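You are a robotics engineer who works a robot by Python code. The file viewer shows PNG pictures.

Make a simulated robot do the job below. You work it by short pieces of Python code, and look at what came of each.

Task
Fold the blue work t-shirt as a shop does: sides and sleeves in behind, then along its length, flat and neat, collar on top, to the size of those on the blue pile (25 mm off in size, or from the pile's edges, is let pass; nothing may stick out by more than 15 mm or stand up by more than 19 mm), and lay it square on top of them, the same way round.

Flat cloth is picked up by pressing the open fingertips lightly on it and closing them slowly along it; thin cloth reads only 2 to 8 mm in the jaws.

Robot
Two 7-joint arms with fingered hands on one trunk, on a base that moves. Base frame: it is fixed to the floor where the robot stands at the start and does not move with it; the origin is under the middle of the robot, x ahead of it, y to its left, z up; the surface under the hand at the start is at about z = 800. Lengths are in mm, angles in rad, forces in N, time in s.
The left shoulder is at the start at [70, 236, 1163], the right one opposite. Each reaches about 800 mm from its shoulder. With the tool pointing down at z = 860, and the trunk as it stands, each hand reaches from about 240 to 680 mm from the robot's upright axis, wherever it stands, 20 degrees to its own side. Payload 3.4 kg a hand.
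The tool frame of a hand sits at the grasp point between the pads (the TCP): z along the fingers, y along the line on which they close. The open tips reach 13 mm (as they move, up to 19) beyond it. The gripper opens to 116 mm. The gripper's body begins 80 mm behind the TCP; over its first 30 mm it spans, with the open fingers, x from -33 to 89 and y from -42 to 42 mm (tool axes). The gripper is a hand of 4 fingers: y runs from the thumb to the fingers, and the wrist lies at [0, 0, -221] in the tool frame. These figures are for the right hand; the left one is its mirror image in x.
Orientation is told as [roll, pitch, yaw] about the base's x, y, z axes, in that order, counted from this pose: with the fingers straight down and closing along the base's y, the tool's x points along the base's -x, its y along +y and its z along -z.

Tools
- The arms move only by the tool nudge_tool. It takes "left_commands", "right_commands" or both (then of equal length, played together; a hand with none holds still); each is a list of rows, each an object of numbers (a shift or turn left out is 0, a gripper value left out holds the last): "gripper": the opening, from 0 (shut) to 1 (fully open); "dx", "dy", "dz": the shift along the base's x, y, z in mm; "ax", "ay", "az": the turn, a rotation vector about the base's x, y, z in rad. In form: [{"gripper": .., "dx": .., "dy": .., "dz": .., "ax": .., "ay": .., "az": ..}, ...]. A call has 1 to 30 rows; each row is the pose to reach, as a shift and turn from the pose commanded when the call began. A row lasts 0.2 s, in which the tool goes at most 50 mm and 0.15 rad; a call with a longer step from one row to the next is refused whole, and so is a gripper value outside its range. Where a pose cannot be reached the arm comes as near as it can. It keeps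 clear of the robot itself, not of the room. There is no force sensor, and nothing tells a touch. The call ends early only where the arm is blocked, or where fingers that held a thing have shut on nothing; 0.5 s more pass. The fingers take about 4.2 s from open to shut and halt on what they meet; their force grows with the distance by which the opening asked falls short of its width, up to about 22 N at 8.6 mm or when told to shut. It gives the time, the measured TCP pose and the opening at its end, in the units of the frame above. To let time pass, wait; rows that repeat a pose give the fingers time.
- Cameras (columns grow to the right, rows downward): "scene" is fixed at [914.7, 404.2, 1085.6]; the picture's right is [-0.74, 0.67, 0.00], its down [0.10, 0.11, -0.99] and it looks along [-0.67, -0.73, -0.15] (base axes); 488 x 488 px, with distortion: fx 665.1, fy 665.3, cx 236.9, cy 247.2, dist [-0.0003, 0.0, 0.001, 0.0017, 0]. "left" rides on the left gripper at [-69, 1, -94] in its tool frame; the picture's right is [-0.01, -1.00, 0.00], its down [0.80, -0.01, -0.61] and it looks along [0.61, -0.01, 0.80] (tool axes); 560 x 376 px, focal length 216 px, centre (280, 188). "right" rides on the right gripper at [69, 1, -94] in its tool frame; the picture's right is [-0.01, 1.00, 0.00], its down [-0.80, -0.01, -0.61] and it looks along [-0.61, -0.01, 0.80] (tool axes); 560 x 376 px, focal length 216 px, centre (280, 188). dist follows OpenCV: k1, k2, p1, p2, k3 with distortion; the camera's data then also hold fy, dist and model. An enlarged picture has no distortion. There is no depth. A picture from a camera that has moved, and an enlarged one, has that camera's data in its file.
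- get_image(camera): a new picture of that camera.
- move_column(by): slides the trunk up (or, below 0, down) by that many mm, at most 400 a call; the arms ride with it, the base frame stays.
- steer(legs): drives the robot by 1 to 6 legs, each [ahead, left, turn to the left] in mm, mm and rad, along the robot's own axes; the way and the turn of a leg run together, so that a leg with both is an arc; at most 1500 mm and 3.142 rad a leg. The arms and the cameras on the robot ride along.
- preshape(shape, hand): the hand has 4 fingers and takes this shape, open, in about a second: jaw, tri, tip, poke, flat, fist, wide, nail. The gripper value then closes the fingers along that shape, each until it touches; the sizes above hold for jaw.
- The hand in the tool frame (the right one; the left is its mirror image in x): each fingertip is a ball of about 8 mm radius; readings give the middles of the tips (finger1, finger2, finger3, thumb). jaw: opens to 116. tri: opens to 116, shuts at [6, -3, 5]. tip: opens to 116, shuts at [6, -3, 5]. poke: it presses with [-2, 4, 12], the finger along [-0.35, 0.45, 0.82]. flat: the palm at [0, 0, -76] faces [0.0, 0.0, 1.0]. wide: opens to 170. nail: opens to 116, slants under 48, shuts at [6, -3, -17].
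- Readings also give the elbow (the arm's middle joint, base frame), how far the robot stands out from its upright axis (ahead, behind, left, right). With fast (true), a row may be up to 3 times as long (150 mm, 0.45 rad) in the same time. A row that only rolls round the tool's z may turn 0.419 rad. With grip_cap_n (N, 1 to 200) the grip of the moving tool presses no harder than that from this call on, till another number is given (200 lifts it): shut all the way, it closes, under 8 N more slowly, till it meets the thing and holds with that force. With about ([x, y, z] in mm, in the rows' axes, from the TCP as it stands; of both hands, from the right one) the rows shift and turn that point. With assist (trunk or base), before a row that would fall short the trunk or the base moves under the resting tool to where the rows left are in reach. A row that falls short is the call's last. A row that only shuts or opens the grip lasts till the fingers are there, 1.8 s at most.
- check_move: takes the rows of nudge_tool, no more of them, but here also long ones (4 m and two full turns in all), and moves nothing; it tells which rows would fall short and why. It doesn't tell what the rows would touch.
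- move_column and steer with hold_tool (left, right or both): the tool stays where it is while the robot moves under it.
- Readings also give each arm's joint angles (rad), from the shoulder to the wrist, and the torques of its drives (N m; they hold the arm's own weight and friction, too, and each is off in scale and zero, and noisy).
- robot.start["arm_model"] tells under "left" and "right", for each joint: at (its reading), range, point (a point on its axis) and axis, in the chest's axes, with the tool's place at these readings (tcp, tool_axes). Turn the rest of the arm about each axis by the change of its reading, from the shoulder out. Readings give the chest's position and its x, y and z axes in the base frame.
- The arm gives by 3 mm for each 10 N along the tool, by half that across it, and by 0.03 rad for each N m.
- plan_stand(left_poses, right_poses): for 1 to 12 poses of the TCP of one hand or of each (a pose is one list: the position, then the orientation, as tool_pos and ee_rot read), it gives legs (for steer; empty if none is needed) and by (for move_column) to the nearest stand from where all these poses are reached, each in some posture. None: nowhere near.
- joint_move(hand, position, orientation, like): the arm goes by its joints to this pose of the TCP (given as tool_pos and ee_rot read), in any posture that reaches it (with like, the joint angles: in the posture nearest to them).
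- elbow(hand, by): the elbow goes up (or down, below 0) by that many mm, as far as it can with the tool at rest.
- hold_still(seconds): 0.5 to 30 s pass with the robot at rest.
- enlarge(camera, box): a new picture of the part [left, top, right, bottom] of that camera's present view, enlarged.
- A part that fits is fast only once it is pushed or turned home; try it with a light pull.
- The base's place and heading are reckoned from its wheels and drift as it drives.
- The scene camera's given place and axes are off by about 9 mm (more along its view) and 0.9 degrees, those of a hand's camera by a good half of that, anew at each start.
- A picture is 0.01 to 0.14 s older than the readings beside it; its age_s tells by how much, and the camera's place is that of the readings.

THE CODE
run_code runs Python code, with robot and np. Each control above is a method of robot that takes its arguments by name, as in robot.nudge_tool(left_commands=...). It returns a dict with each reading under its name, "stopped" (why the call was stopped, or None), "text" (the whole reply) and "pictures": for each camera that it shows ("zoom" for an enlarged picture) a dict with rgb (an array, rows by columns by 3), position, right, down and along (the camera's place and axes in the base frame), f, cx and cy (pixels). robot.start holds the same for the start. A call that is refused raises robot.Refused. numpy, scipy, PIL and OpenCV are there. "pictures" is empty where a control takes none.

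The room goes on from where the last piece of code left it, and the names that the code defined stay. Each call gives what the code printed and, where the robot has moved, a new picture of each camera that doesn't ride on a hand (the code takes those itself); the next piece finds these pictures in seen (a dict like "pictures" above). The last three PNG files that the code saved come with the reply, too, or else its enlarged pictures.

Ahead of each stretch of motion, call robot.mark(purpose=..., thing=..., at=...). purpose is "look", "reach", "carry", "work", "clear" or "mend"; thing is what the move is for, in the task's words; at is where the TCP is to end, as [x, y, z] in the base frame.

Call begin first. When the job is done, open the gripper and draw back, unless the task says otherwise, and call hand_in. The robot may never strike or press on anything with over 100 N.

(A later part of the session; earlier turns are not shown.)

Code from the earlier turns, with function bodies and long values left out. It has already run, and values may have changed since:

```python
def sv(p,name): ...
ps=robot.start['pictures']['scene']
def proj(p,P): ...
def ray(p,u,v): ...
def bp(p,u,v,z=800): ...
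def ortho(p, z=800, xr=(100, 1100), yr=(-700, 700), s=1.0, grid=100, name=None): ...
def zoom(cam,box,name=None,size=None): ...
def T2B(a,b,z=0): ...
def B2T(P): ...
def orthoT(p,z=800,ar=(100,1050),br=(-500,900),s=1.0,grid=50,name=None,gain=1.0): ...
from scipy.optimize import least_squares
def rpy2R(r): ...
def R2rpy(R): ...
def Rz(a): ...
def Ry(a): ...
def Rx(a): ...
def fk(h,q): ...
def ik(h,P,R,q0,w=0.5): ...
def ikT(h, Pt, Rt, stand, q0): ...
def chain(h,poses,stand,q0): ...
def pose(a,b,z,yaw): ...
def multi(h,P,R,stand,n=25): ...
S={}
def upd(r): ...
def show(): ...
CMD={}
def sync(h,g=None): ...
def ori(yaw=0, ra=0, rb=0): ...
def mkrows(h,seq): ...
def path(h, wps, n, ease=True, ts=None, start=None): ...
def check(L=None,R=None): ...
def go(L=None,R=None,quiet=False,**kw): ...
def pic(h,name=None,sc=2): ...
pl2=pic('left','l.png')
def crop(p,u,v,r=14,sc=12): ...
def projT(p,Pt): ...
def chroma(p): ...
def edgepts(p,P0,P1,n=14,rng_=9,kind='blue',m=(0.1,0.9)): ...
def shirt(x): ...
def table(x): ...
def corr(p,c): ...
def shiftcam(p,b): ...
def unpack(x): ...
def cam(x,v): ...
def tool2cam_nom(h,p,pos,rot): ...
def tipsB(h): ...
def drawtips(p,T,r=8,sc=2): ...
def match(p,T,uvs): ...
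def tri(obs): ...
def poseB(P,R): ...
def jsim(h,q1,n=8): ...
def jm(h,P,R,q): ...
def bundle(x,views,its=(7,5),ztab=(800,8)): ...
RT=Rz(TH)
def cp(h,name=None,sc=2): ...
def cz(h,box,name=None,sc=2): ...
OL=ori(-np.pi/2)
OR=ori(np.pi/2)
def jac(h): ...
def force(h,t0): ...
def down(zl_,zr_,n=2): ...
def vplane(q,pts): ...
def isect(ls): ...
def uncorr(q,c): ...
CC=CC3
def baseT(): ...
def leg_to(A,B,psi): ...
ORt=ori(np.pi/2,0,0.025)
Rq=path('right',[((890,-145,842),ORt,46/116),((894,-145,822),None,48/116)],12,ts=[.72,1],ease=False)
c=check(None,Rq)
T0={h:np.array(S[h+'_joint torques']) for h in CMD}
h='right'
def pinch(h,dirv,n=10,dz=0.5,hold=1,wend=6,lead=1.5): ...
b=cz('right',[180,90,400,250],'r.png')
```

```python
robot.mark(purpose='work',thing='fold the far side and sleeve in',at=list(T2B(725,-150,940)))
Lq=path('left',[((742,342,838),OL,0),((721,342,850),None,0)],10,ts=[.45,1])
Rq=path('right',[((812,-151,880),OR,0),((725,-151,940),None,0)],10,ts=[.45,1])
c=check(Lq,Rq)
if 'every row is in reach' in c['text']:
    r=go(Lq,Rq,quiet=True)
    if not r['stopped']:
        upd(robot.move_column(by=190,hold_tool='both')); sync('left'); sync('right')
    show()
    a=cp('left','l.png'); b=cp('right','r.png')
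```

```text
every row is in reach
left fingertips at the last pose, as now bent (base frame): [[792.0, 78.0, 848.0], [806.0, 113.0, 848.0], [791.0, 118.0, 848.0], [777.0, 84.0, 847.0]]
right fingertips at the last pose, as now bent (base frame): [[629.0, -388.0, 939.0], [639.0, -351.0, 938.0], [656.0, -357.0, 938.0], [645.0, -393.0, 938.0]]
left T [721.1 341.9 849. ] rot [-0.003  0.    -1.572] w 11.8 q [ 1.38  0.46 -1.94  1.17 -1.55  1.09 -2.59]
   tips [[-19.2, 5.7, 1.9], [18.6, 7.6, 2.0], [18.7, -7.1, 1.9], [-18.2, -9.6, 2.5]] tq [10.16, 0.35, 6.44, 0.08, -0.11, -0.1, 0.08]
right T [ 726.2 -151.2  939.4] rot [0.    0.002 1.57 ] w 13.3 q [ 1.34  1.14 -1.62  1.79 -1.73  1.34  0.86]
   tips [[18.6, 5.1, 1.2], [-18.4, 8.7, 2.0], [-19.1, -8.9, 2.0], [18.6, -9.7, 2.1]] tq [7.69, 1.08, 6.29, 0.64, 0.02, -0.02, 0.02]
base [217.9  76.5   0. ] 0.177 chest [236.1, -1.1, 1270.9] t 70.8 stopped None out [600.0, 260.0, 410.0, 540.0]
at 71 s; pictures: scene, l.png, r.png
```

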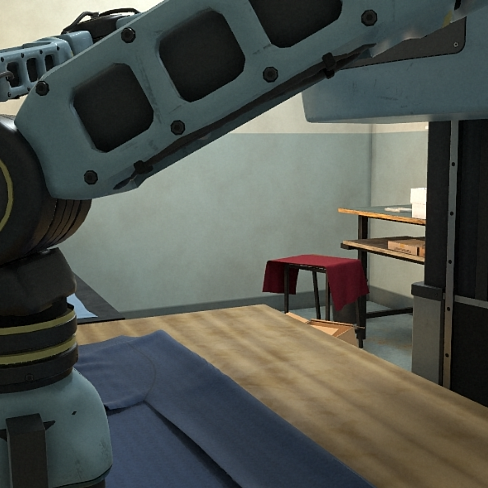

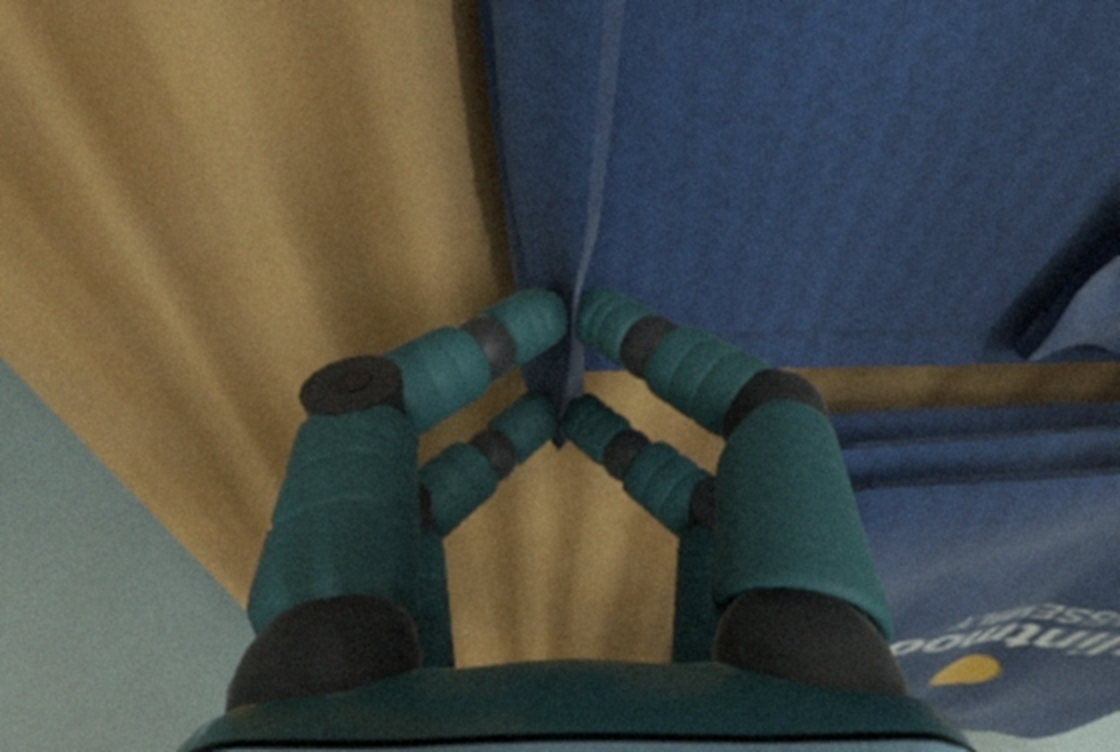

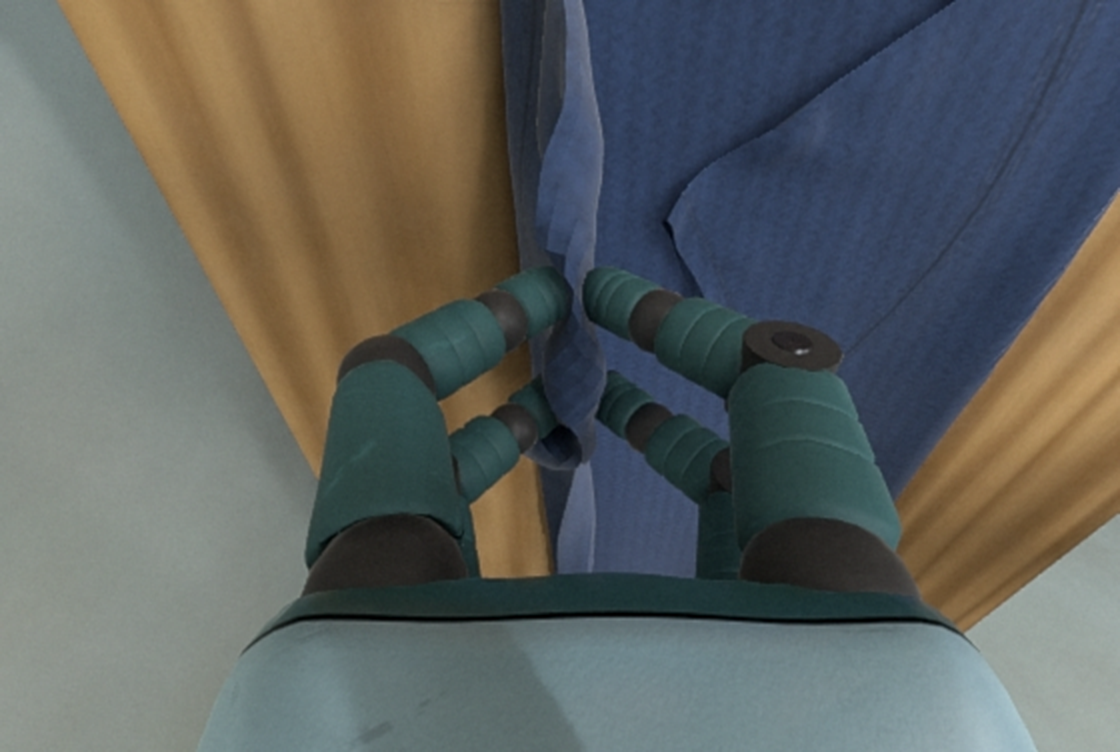

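```python
robot.mark(purpose='work',thing='fold the far side and sleeve in',at=list(T2B(586,-151,834)))
Lq=path('left',[((697,342,843),ori(-np.pi/2,0,-0.2),0),((679,342,827),ori(-np.pi/2,0,-0.38),0)],11,ts=[.5,1])
Rq=path('right',[((645,-151,898),ori(np.pi/2,0,-0.1),0),((586,-151,835),ori(np.pi/2,0,-0.2),0)],11,ts=[.5,1])
c=check(Lq,Rq)
if 'every row is in reach' in c['text']:
    go(Lq,Rq)
    a=cp('left'); b=cp('right','r.png')
    orthoT(a,z=810,ar=(400,800),br=(200,450),s=2.4,name='ol.png',gain=1.3)
    orthoT(b,z=811,ar=(380,800),br=(-300,400),s=1.6,name='or.png',gain=1.2)
```

```text
every row is in reach
left fingertips at the last pose, as now bent (base frame): [[752.0, 91.0, 828.0], [766.0, 126.0, 829.0], [753.0, 131.0, 824.0], [739.0, 96.0, 822.0]]
right fingertips at the last pose, as now bent (base frame): [[497.0, -344.0, 833.0], [506.0, -307.0, 832.0], [523.0, -312.0, 835.0], [512.0, -349.0, 836.0]]
left T [678.2 341.8 828. ] rot [ 0.384 -0.002 -1.57 ] w 11.8 q [ 1.36  0.75 -2.07  1.72 -2.31  0.78 -1.93]
   tips [[-19.4, 7.7, 1.8], [19.5, 8.8, 2.8], [18.7, -7.1, 1.9], [-18.4, -10.0, 2.0]] tq [7.69, 1.66, 7.21, 1.02, -0.39, -0.13, 0.11]
right T [ 585.4 -150.3  836.1] rot [-0.201 -0.004  1.57 ] w 13.3 q [ 0.99  1.35 -1.82  2.26 -2.48  1.01  1.4 ]
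   tips [[18.6, 5.1, 1.2], [-18.4, 8.7, 2.0], [-19.1, -8.9, 2.0], [18.6, -9.7, 2.1]] tq [4.0, 2.48, 3.9, 2.12, -0.03, -0.06, 0.0]
base [217.9  76.5   0. ] 0.177 chest [234.9, -0.6, 1270.7] t 73.8 stopped None out [540.0, 260.0, 480.0, 560.0]
at 74 s; pictures: scene, r.png, ol.png, or.png
```

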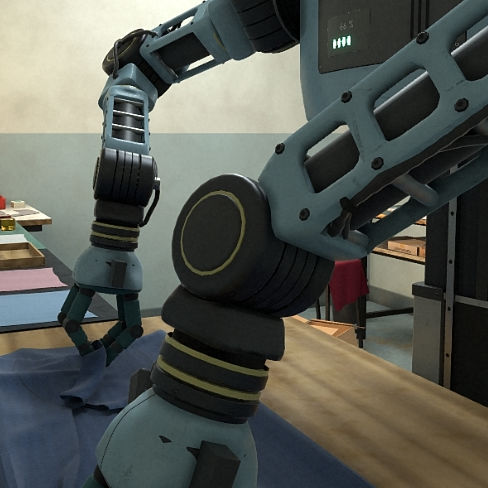

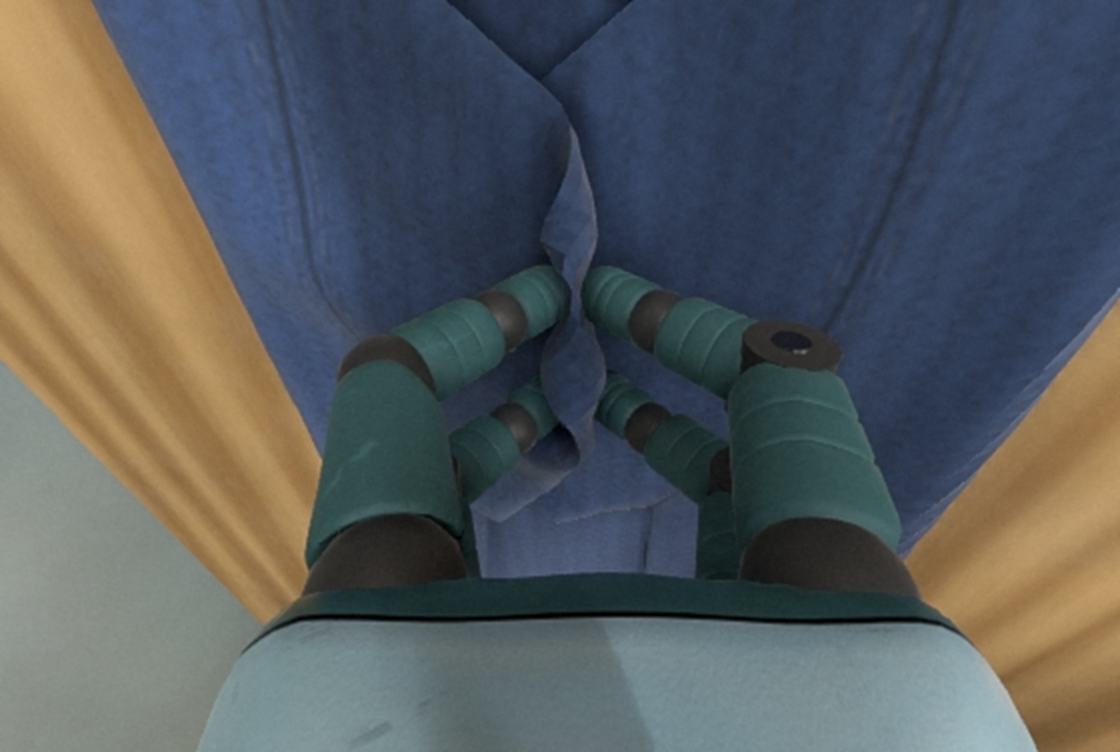

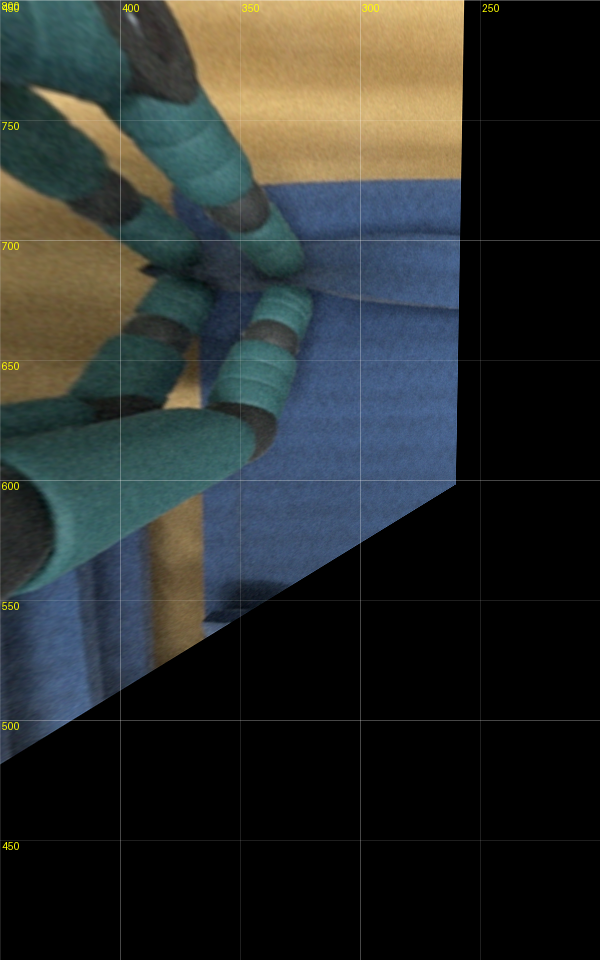

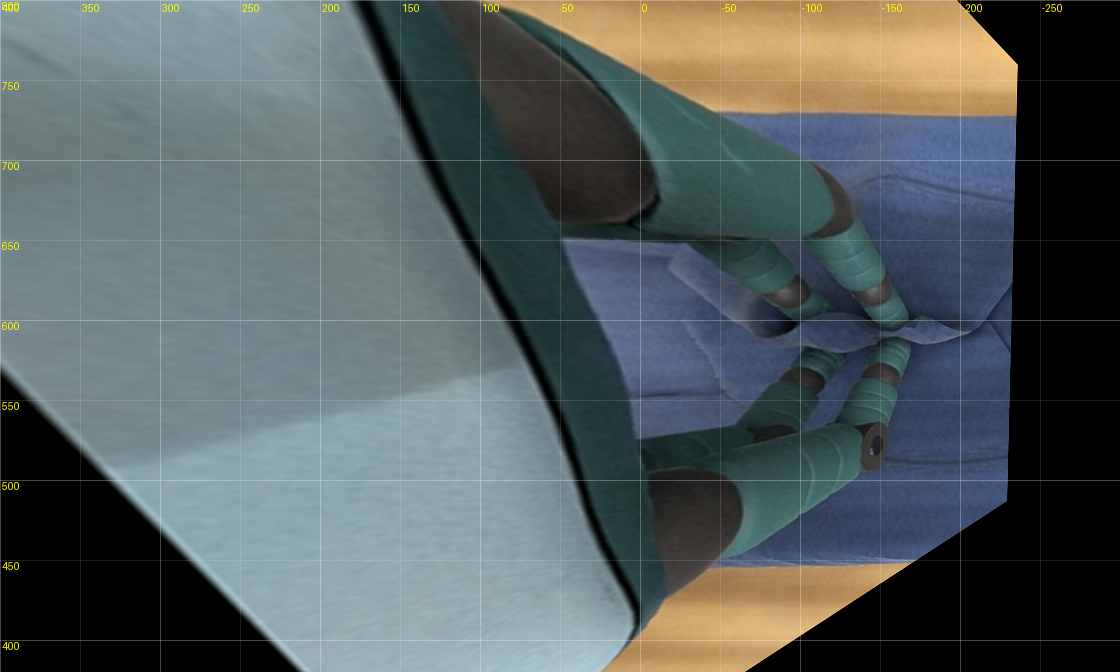

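```python
robot.mark(purpose='clear',thing='far side and sleeve of the blue t-shirt',at=list(T2B(571,-151,840)))
Lq=path('left',[((668,342,827),None,0.0),((665,342,834),ori(-np.pi/2,0,-0.1),0.5)],14,ts=[.22,1],ease=False)
Rq=path('right',[((572,-151,834),None,0.0),((571,-151,840),ori(np.pi/2,0,0),0.5)],14,ts=[.22,1],ease=False)
go(Lq,Rq)
a=cp('left','l.png'); b=cp('right','r.png'); zs=cz('scene',[0,320,170,450],'z.png')
```

```text
left T [664.6 342.6 835.3] rot [ 0.108 -0.002 -1.572] w 57.4 q [ 1.41  0.67 -2.04  1.58 -1.82  0.93 -2.28]
   tips [[-18.7, 35.4, 4.8], [19.3, 36.3, 5.0], [18.4, -35.4, 4.3], [-18.1, -36.7, 4.7]] tq [9.08, 0.36, 7.47, 0.68, -0.08, 0.01, 0.09]
right T [ 570.7 -150.6  840.8] rot [-0.007 -0.002  1.57 ] w 57.4 q [ 1.09  1.33 -1.85  2.2  -2.16  1.07  1.23]
   tips [[19.0, 37.2, 5.1], [-20.0, 36.3, 5.7], [-19.0, -37.5, 5.7], [18.8, -36.8, 4.3]] tq [5.06, 2.08, 4.62, 1.72, 0.1, 0.12, -0.1]
base [217.9  76.5   0. ] 0.177 chest [235.4, -0.7, 1271.6] t 77.5 stopped None out [550.0, 260.0, 460.0, 560.0]
at 78 s; pictures: scene, l.png, r.png, z.png
```

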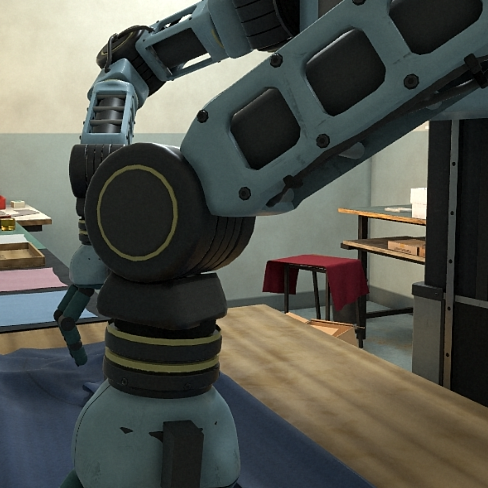

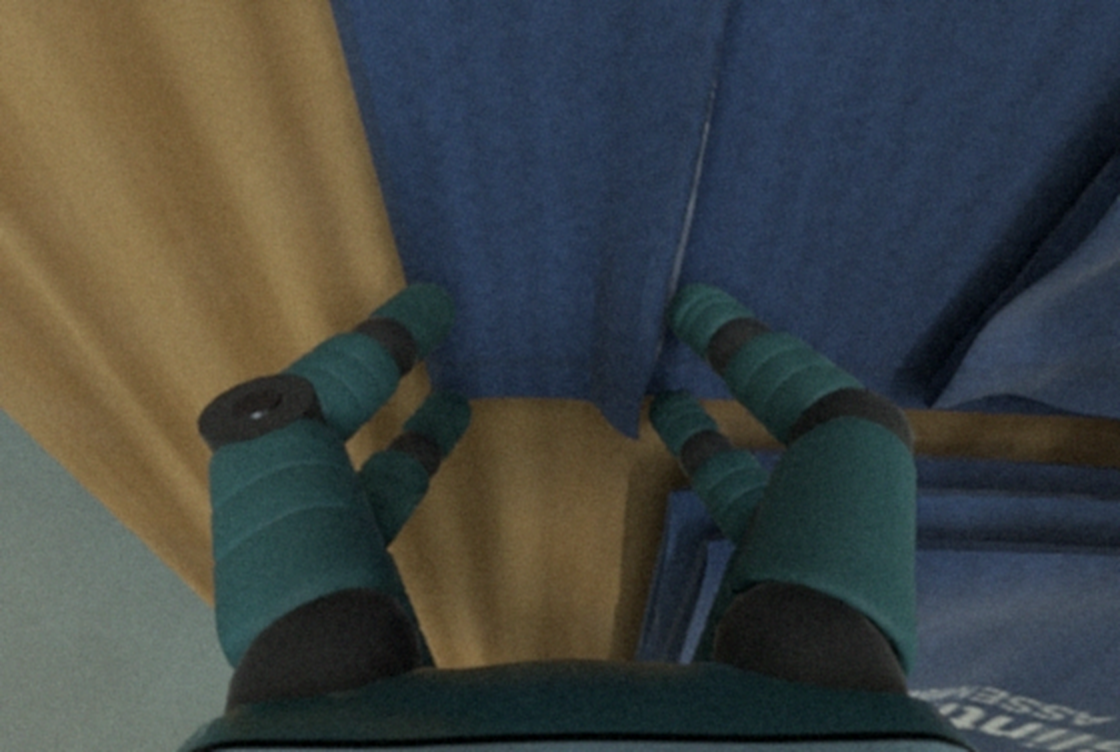

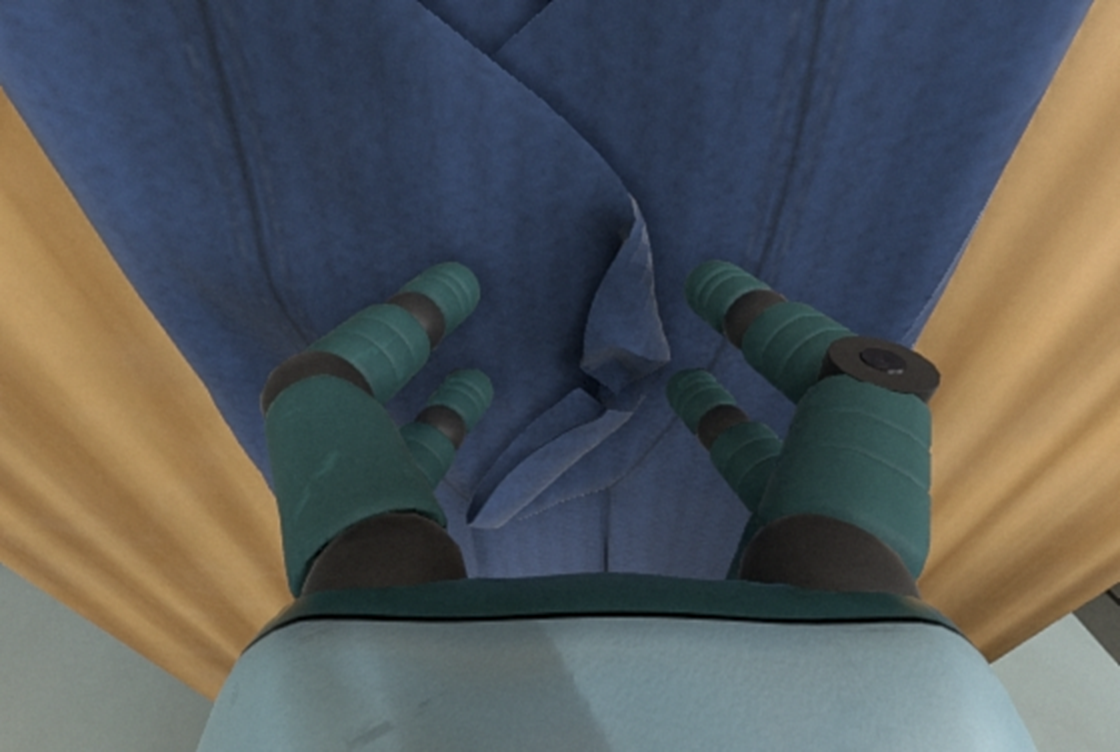

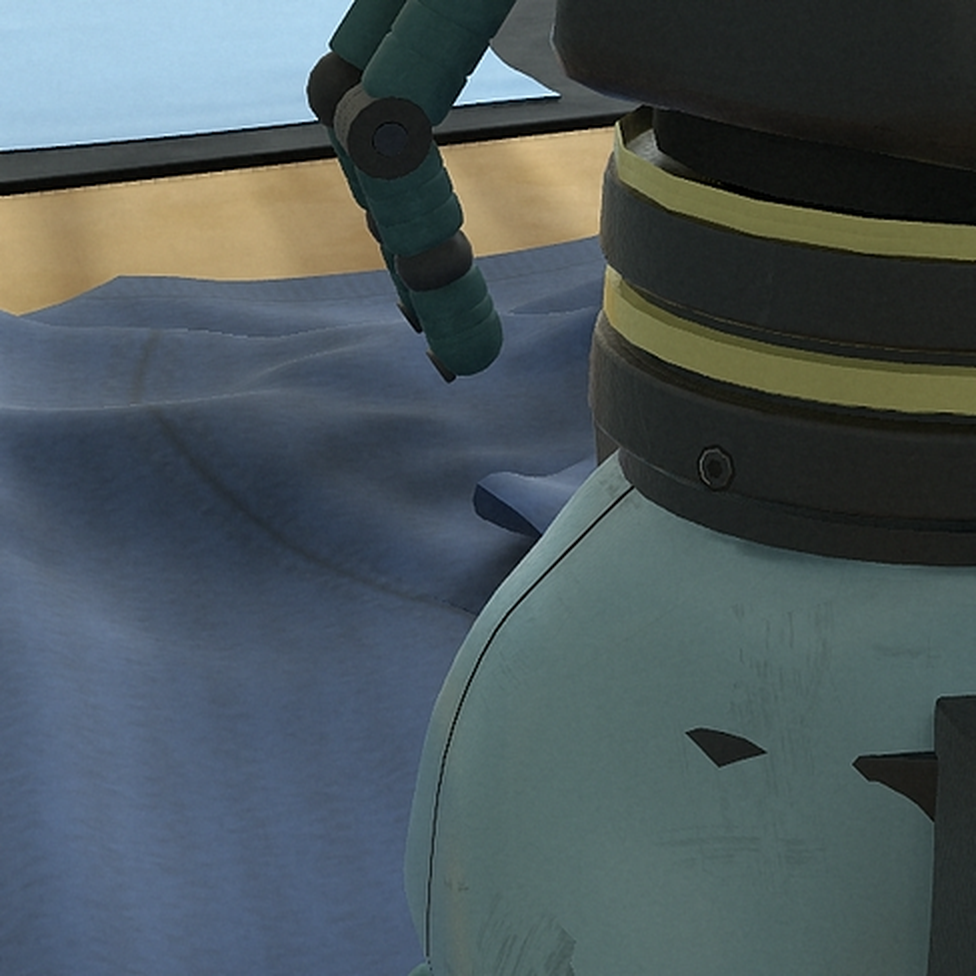

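```python
robot.mark(purpose='work',thing='smooth the far sleeve and hem corner flat',at=list(T2B(470,-148,838)))
Lq=path('left',[((655,338,837),ori(-np.pi/2,0,0.2),None),((632,336,833),ori(-np.pi/2,0,0.28),None),((585,336,832),None,None)],12,ts=[.25,.5,1],ease=False)
Rq=path('right',[((572,-149,838),ori(np.pi/2,0,0.33),None),((545,-149,837),None,None),((470,-150,837),None,None)],12,ts=[.25,.45,1],ease=False)
c=check(Lq,Rq)
if 'every row is in reach' in c['text']:
    go(Lq,Rq)
    a=cp('left','l.png'); b=cp('right','r.png'); zs=cz('scene',[0,310,230,470],'z.png')
```

```text
every row is in reach
left fingertips at the last pose, as now bent (base frame): [[687.0, 106.0, 818.0], [699.0, 142.0, 818.0], [633.0, 164.0, 838.0], [620.0, 129.0, 838.0]]
right fingertips at the last pose, as now bent (base frame): [[358.0, -297.0, 845.0], [370.0, -261.0, 845.0], [436.0, -283.0, 821.0], [424.0, -319.0, 821.0]]
left T [584.2 335.4 832.2] rot [-0.276 -0.002 -1.572] w 57.4 q [ 1.38  0.63 -2.04  1.53 -1.52  1.19 -2.44]
   tips [[-18.6, 37.4, 4.5], [19.3, 36.3, 5.0], [19.2, -37.3, 4.5], [-18.1, -36.7, 4.7]] tq [8.09, 0.53, 6.91, 0.85, 0.09, 0.11, 0.12]
right T [ 469.2 -149.   838.7] rot [0.333 0.    1.57 ] w 57.4 q [ 1.01  1.33 -1.86  2.23 -1.92  1.16  1.14]
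   tips [[19.0, 37.2, 5.1], [-20.0, 36.3, 5.7], [-19.0, -37.5, 5.7], [18.8, -36.8, 4.3]] tq [3.9, 2.51, 3.79, 2.28, 0.28, 0.16, -0.03]
base [217.9  76.5   0. ] 0.177 chest [235.1, -0.7, 1273.1] t 81.1 stopped None out [520.0, 260.0, 450.0, 560.0]
at 81 s; pictures: scene, l.png, r.png, z.png
```

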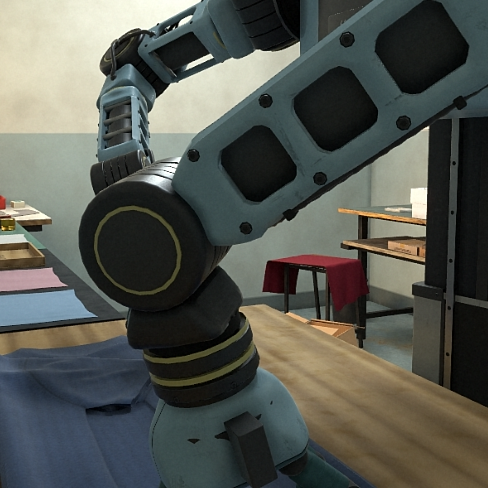

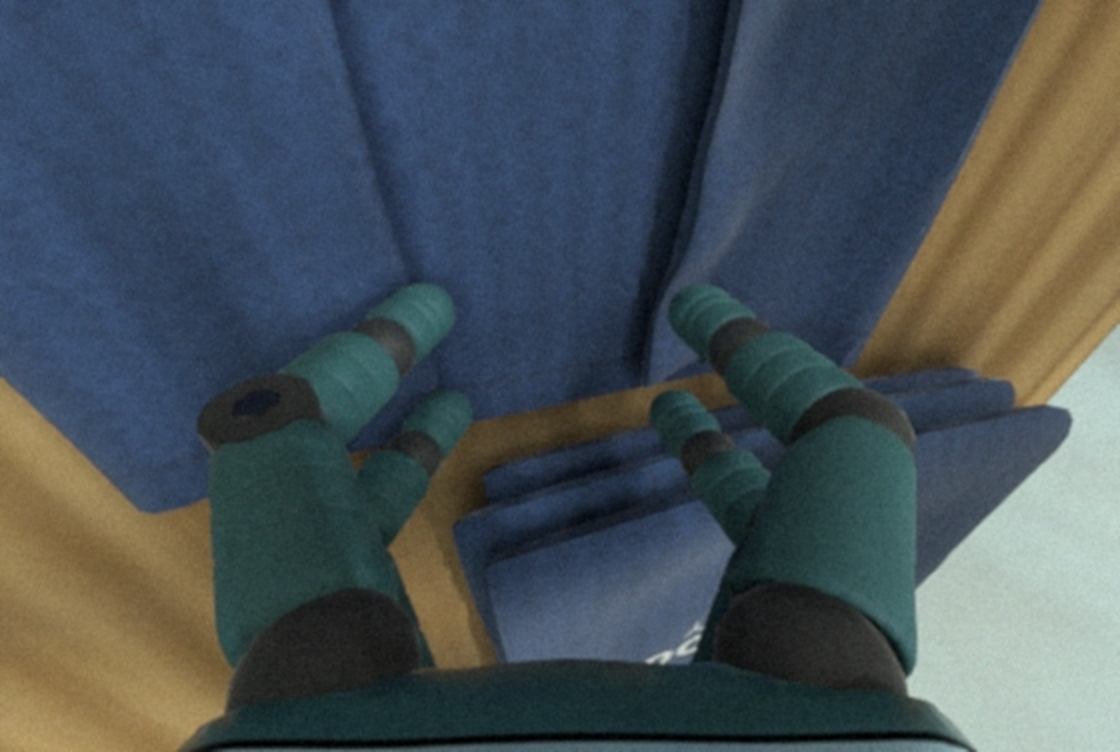

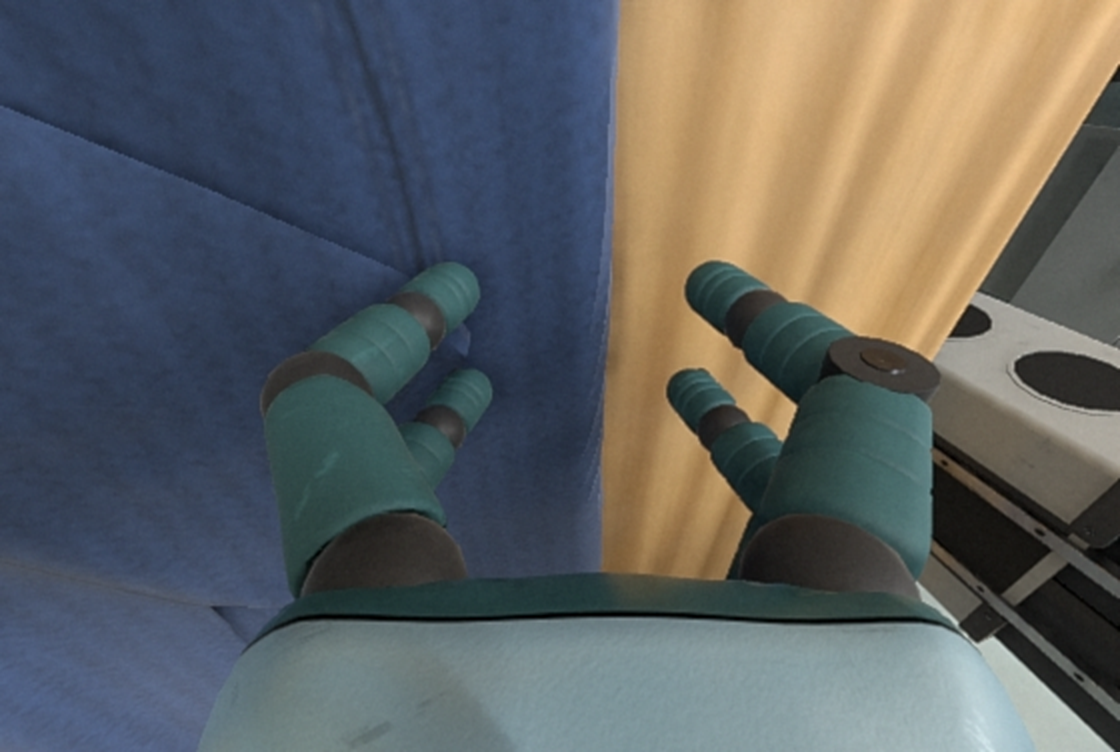

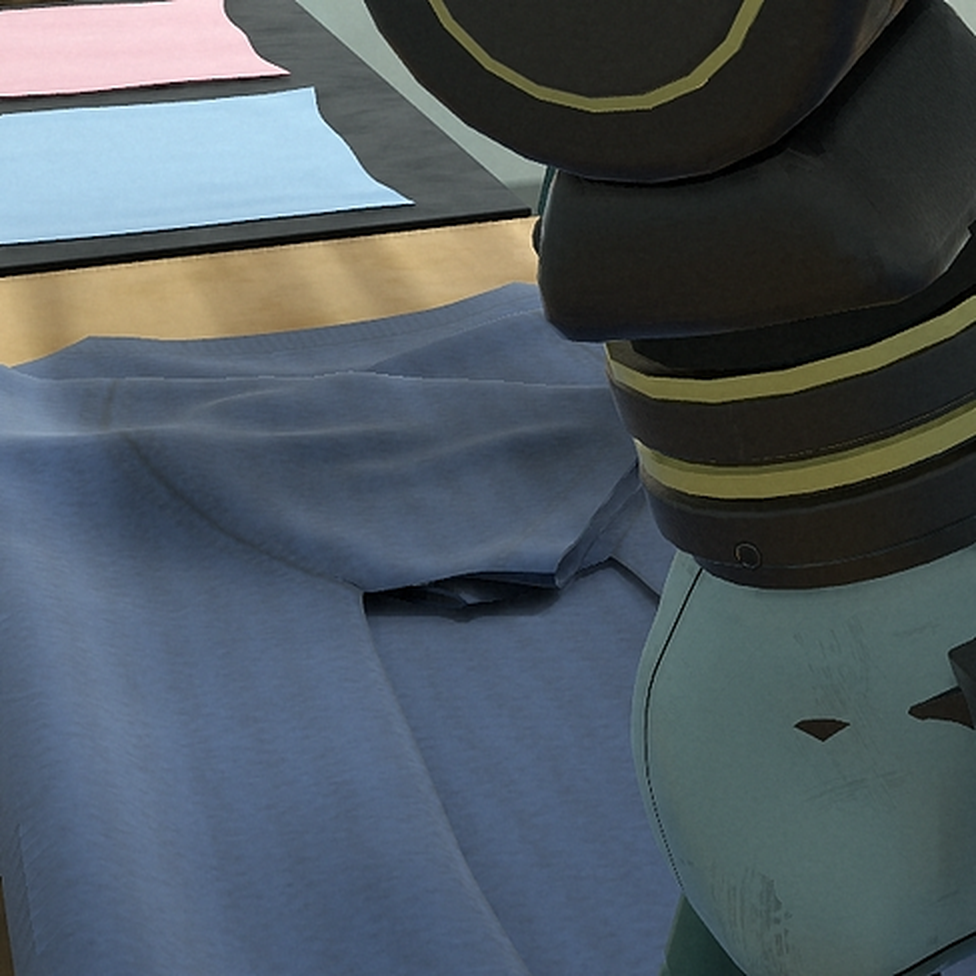

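```python
qs_=corr(ps,CC['scene'])
def f(x):
    out=[]
    for (A,B,psi,z),uv in (((15,-1,0.021,1228),(412,156)),((220,76,0.177,1228),(308,158))):
        out+=list(projT(qs_,Rz(psi)@x+[A,B,z])-uv)
    return out
s=least_squares(f,[120,-120,-160]); print('chest corner',s.x,s.fun)
q2=corr(pl2,CC['left'])
for u,v in((830,316),(1110,318)): print('wall foot',B2T(bp(q2,u/2,v/2,0)))
qL=np.array(S['left_joint angles']); qR=np.array(S['right_joint angles'])
YL=ori(0); YR=ori(np.pi)
def ev(st,pts,qL=qL,qR=qR,tilt=None):
    for (An,Af,B,z,ra) in pts:
        qL,eL=ikT('left',(An,B,z),ori(0,ra),st,qL); qR,eR=ikT('right',(Af,B,z),ori(np.pi,ra),st,qR)
        W=lambda p: np.round(Rz(st[2])@p+[st[0],st[1],st[3]])
        pL=fk('left',qL)[2]; pR=fk('right',qR)[2]
        print((B,z),'L',round(eL),np.round(qL,1),'elb',W(pL[3]),'wrist_b',np.round(pL[5][:2]),'| R',round(eR),np.round(qR,1),'elb',W(pR[3]))
for st in [(190,-190,0.4,1190),(200,-170,0.25,1190)]:
    print(st); ev(st,[(478,690,-200,900,0),(478,690,-275,815,0),(478,690,-220,950,0),(478,690,-75,1130,0)])
for st in [(190,10,0.4,1190),(200,40,0.25,1190)]:
    print(st); ev(st,[(478,690,-75,1130,0),(478,690,80,980,0),(478,690,230,830,0)])
```

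```text
chest corner [-362.596 -682.572 -162.479] [ 0.012 -0.048 -0.011  0.043]
wall foot [-395.821  865.431    0.   ]
wall foot [-1262.641   859.516     0.   ]
(190, -190, 0.4, 1190)
(-200, 900) L 0 [ 1.5 -0.1 -1.8  1.8 -1.6  1.4 -0.1] elb [ 431.   97. 1177.] wrist_b [ 259. -120.] | R 0 [ 1.4  0.9 -1.6  1.8 -1.7  1.4 -0.2] elb [ 595. -487. 1163.]
(-275, 815) L 0 [ 1.  -0.4 -1.7  1.4 -2.1  1.5 -0.2] elb [ 400.   20. 1061.] wrist_b [ 230. -189.] | R 0 [ 1.3  1.1 -1.7  1.9 -1.8  1.2 -0.3] elb [ 567. -533. 1144.]
(-220, 950) L 0 [ 1.2 -0.2 -1.4  1.7 -1.9  1.8 -0.1] elb [ 420.   73. 1105.] wrist_b [ 251. -138.] | R 0 [ 1.5  1.  -1.6  1.9 -1.6  1.5 -0.2] elb [ 587. -507. 1183.]
(-75, 1130) L 0 [ 1.7  0.2 -1.1  1.9 -1.3  2.  -0.2] elb [ 396.  191. 1225.] wrist_b [308.  -5.] | R 0 [ 1.8  0.4 -1.4  1.3 -1.4  1.9 -0.2] elb [ 608. -355. 1262.]
(200, -170, 0.25, 1190)
(-200, 900) L 0 [ 1.5 -0.1 -1.8  1.9 -1.7  1.4  0.1] elb [ 480.  101. 1171.] wrist_b [259. -96.] | R 0 [ 1.4  0.7 -1.6  1.8 -1.7  1.5 -0.3] elb [ 578. -481. 1161.]
(-275, 815) L 0 [ 1.3 -0.4 -1.9  1.5 -1.8  1.3  0.1] elb [ 467.   18. 1123.] wrist_b [ 241. -169.] | R 0 [ 1.3  0.9 -1.7  1.8 -1.8  1.3 -0.4] elb [ 550. -527. 1137.]
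(-220, 950) L 0 [ 1.6 -0.1 -1.6  1.8 -1.6  1.5  0.1] elb [ 481.   85. 1186.] wrist_b [ 255. -116.] | R 0 [ 1.5  0.8 -1.6  1.8 -1.6  1.5 -0.3] elb [ 571. -501. 1183.]
(-75, 1130) L 0 [ 1.8  0.4 -1.2  2.1 -1.2  1.9 -0. ] elb [ 438.  212. 1253.] wrist_b [290.  25.] | R 0 [ 1.8  0.2 -1.4  1.2 -1.4  1.8 -0.3] elb [ 586. -349. 1266.]
(190, 10, 0.4, 1190)
(-75, 1130) L 0 [ 2.3 -0.4 -1.6  1.4 -0.8  1.5 -0.3] elb [ 370.  211. 1362.] wrist_b [ 230. -189.] | R 0 [ 1.8  1.1 -1.3  1.8 -1.3  2.  -0.3] elb [ 572. -328. 1227.]
(80, 980) L 0 [ 2.1  0.1 -1.9  2.  -1.1  1.1 -0.3] elb [ 381.  340. 1329.] wrist_b [290. -46.] | R 0 [ 1.5  0.6 -1.5  1.7 -1.6  1.6 -0.1] elb [ 616. -215. 1180.]
(230, 830) L 0 [ 1.8  0.4 -2.3  2.1 -1.6  0.9 -0.4] elb [ 357.  439. 1240.] wrist_b [348.  92.] | R 0 [ 1.3 -0.  -1.6  0.8 -1.8  1.4 -0.3] elb [ 570.  -43. 1117.]
(200, 40, 0.25, 1190)
(-75, 1130) L 0 [ 2.4 -0.3 -1.6  1.4 -0.8  1.4 -0.2] elb [ 405.  222. 1369.] wrist_b [ 238. -179.] | R 0 [ 1.8  0.9 -1.3  1.8 -1.4  2.  -0.4] elb [ 551. -320. 1233.]
(80, 980) L 0 [ 2.2  0.1 -1.9  2.1 -1.1  1.1 -0.1] elb [ 430.  350. 1336.] wrist_b [277. -29.] | R 0 [ 1.5  0.5 -1.5  1.6 -1.6  1.6 -0.2] elb [ 595. -209. 1182.]
(230, 830) L 0 [ 1.9  0.5 -2.4  2.2 -1.8  0.9 -0.1] elb [ 414.  459. 1244.] wrist_b [314. 117.] | R 0 [ 1.3 -0.2 -1.6  0.7 -1.7  1.4 -0.4] elb [ 550.  -33. 1118.]
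at 81 s; pictures: none, as the robot has not moved
```

```python
def emu(st,P,R):
    b=baseT(); M=Rz(b[2]-st[2]); Pn=M@(np.array(P,float)-[st[0],st[1],st[3]])+[b[0],b[1],S['chest position'][2]]
    return Pn,M@R
def test(st,pts):
    for (An,Af,B,z,ra) in pts:
        l=poseB(*emu(st,(An,B,z),ori(0,ra))); r=poseB(*emu(st,(Af,B,z),ori(np.pi,ra)))
        print(st,(B,z),robot.plan_stand(left_poses=[l[0]+l[1]],right_poses=[r[0]+r[1]])['text'].replace('\n',' '))
test((186,-205,0.4,1200),[(478,690,-270,950,0),(478,690,-275,813,0),(478,690,-230,1000,0),(478,690,-180,1090,0),(478,690,-50,1060,0)])
test((186,10,0.4,1200),[(478,690,-50,1060,0),(478,690,210,830,0),(478,690,240,830,0.3)])
```

```text
(186, -205, 0.4, 1200) (-270, 950) legs: [] by: 0.0
(186, -205, 0.4, 1200) (-275, 813) legs: [] by: -100.0
(186, -205, 0.4, 1200) (-230, 1000) legs: [] by: 0.0
(186, -205, 0.4, 1200) (-180, 1090) legs: [] by: 0.0
(186, -205, 0.4, 1200) (-50, 1060) legs: [[0.0, 75.0, 0.0]] by: 100.0
(186, 10, 0.4, 1200) (-50, 1060) legs: [] by: 0.0
(186, 10, 0.4, 1200) (210, 830) legs: [[0.0, 150.0, 0.0]] by: -100.0
(186, 10, 0.4, 1200) (240, 830) legs: [[0.0, 150.0, 0.0]] by: -100.0
at 81 s; pictures: scene
```

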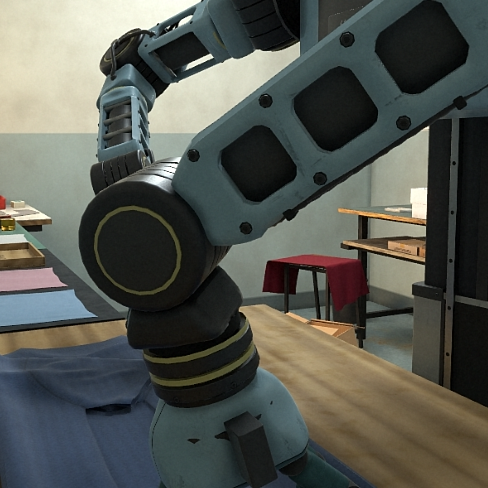

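```python
import time
def ok(h,st,P,R):
    p=poseB(*emu(st,P,R)); r=robot.plan_stand(**{h+'_poses':[p[0]+p[1]]})
    return '.' if (r['legs']==[] and r['by']==0) else ('t' if r['legs']==[] else 'X')
t=time.time()
bs=(-90,-60,-30,100,140,170,200,230)
print(bs)
for st in [(186,0,0.4,1170),(170,0,0.55,1170)]:
    for z in(815,1060):
        print(st,z,'L',''.join(ok('left',st,(478,b,z),ori(0)) for b in bs),'R',''.join(ok('right',st,(690,b,z),ori(np.pi)) for b in bs),round(time.time()-t))
```

```text
(-90, -60, -30, 100, 140, 170, 200, 230)
(186, 0, 0.4, 1170) 815 L X....... R ....XXXX 3
(186, 0, 0.4, 1170) 1060 L X....... R ....XXXX 7
(170, 0, 0.55, 1170) 815 L XXt..... R ....tXXX 10
(170, 0, 0.55, 1170) 1060 L XXt..... R .....XXX 14
at 81 s; pictures: scene
```

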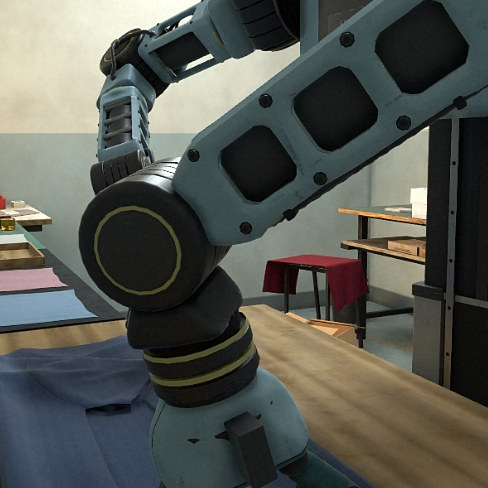

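```python
st=(186,0,0.4,1200)
def seq(pts,A,yaw): return [emu(st,(A,b,z),ori(yaw))+(0.5,) for b,z in pts]
pts=[(-60,950),(0,950),(60,950),(100,900),(140,860),(170,830),(200,830),(230,830)]
r=check(seq(pts,478,0),seq(pts,690,np.pi))
r=check(None,seq(pts,690,np.pi))
p=poseB(*emu(st,(690,170,830),ori(np.pi))); print(p,robot.plan_stand(right_poses=[p[0]+p[1]])['text'])
```

```text
every row is in reach
left fingertips at the last pose, as now bent (base frame): [[635.0, 72.0, 899.0], [602.0, 91.0, 899.0], [564.0, 28.0, 899.0], [596.0, 9.0, 899.0]]
right fingertips at the last pose, as now bent (base frame): [[778.0, -101.0, 899.0], [745.0, -82.0, 899.0], [784.0, -18.0, 899.0], [816.0, -38.0, 899.0]]
every row is in reach
right fingertips at the last pose, as now bent (base frame): [[778.0, -101.0, 899.0], [745.0, -82.0, 899.0], [784.0, -18.0, 899.0], [816.0, -38.0, 899.0]]
([750.130881440425, -111.39190508263209, 903.0999999999998], [0.0, 0.0, 2.597592653589793]) legs: [[0.0, 150.0, 0.0]]
by: -100.0
at 81 s; pictures: scene
```

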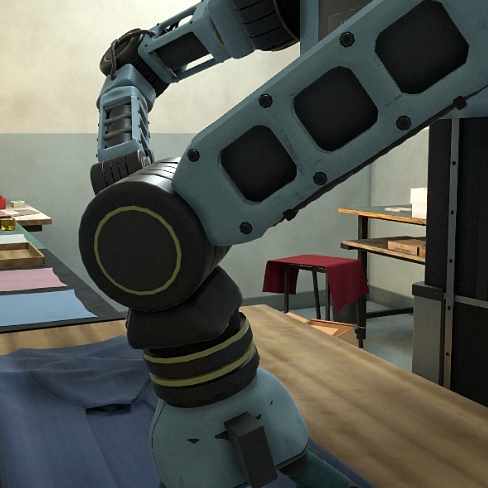

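```python
st=(186,0,0.4,1200)
pts=[(-20,960),(-60,900),(-75,813),(-90,813),(-110,813),(-130,813)]
r=check(seq(pts,478,0),seq(pts,690,np.pi))
pts=[(-20,960),(-75,813),(-40,950),(20,1090),(160,1060),(-60,1060),(-80,1060),(60,960),(210,830),(250,830),(270,830)]
r=check(seq(pts,478,0),seq(pts,690,np.pi))
```

```text
left hand would fall short: row 4, 5, 6 (row 4: the arm would meet the robot's body; short by 15.0 mm and 0.0 rad; no clear posture reaches the last pose from here; it does with the base -71.0 mm ahead and -71.0 to the left; it does with the tool turned by [-0.227, 0.14, 0.0] rad about the base axes; with assist the robot looks for a place from which the rows are in reach)
left fingertips at the last pose, as now bent (base frame): [[449.0, -236.0, 882.0], [416.0, -217.0, 882.0], [378.0, -280.0, 882.0], [410.0, -299.0, 882.0]]
right fingertips at the last pose, as now bent (base frame): [[592.0, -409.0, 882.0], [559.0, -390.0, 882.0], [597.0, -326.0, 882.0], [630.0, -346.0, 882.0]]
right hand would fall short: row 11 (row 11: joint 2 at its end (1 is at the shoulder); short by 17.0 mm and 0.0 rad; the last pose is in reach with the trunk moved by -100.0 mm; with assist the robot looks for a place from which the rows are in reach)
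left fingertips at the last pose, as now bent (base frame): [[656.0, 106.0, 899.0], [623.0, 125.0, 899.0], [585.0, 62.0, 899.0], [617.0, 43.0, 899.0]]
right fingertips at the last pose, as now bent (base frame): [[799.0, -67.0, 899.0], [766.0, -47.0, 899.0], [804.0, 16.0, 899.0], [837.0, -4.0, 899.0]]
at 81 s; pictures: scene
```

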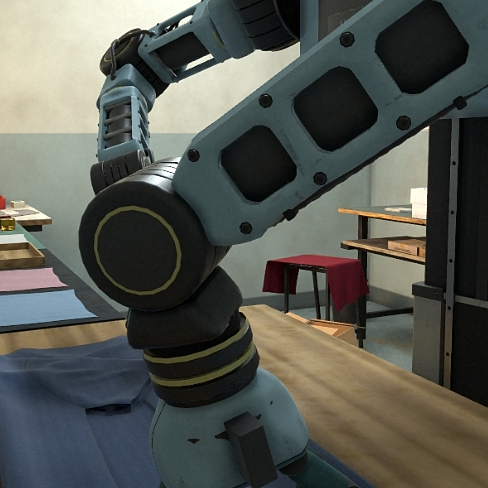

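```python
st1=(176,-215,0.4,1200)
PL,RL=emu(st1,(478,-235,960),ori(0)); PR,RR=emu(st1,(690,-235,960),ori(np.pi)); print(PL,PR)
Lq=path('left',[((578,330,870),ori(-np.pi/2+0.1,0,0.2),None),((550,200,980),ori(-0.9,0,0.05),None),(PL,RL,0.48)],17,ts=[.17,.6,1])
Rq=path('right',[((458,-150,850),ori(np.pi/2,0,0.3),None),((485,-145,905),ori(np.pi/2+0.25,0,0.2),None),((620,-105,1000),ori(2.4,0,0.05),None),(PR,RR,0.48)],17,ts=[.12,.3,.65,1])
c=check(Lq,Rq)
if 'every row is in reach' in c['text']:
    robot.mark(purpose='reach',thing='shoulders of the blue t-shirt',at=list(T2B(690,-275,815)))
    go(Lq,Rq)
    a=cp('left'); b=cp('right','r.png')
    orthoT(b,z=808,ar=(380,800),br=(-450,450),s=1.5,name='or.png',gain=1.3)
```

```text
[ 507.938   -9.9   1033.1  ] [ 714.665  -56.888 1033.1  ]
every row is in reach
left fingertips at the last pose, as now bent (base frame): [[514.0, -147.0, 1029.0], [481.0, -128.0, 1029.0], [443.0, -191.0, 1029.0], [475.0, -210.0, 1029.0]]
right fingertips at the last pose, as now bent (base frame): [[657.0, -320.0, 1029.0], [625.0, -301.0, 1029.0], [663.0, -237.0, 1029.0], [695.0, -257.0, 1029.0]]
left T [ 508.5   -9.7 1034.4] rot [ 0.009  0.002 -0.225] w 56.2 q [ 1.7  -0.18 -1.7   1.73 -1.46  1.41 -0.08]
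   tips [[-18.8, 36.2, 5.0], [19.3, 36.3, 5.0], [19.0, -37.0, 4.8], [-17.7, -36.6, 4.9]] tq [5.83, 1.19, 8.08, -0.3, -0.26, -0.06, 0.17]
right T [ 714.1  -56.5 1033.8] rot [-0.003 -0.002  2.916] w 55.9 q [ 1.48  0.94 -1.51  1.87 -1.62  1.57 -0.24]
   tips [[19.1, 36.3, 5.1], [-19.8, 36.5, 5.2], [-18.8, -35.9, 5.0], [19.1, -36.1, 5.7]] tq [8.66, 0.32, 6.47, 0.24, 0.09, -0.03, -0.08]
base [217.9  76.5   0. ] 0.177 chest [235.5, -1.9, 1271.7] t 85.8 stopped None out [550.0, 260.0, 300.0, 510.0]
at 86 s; pictures: scene, r.png, or.png
```

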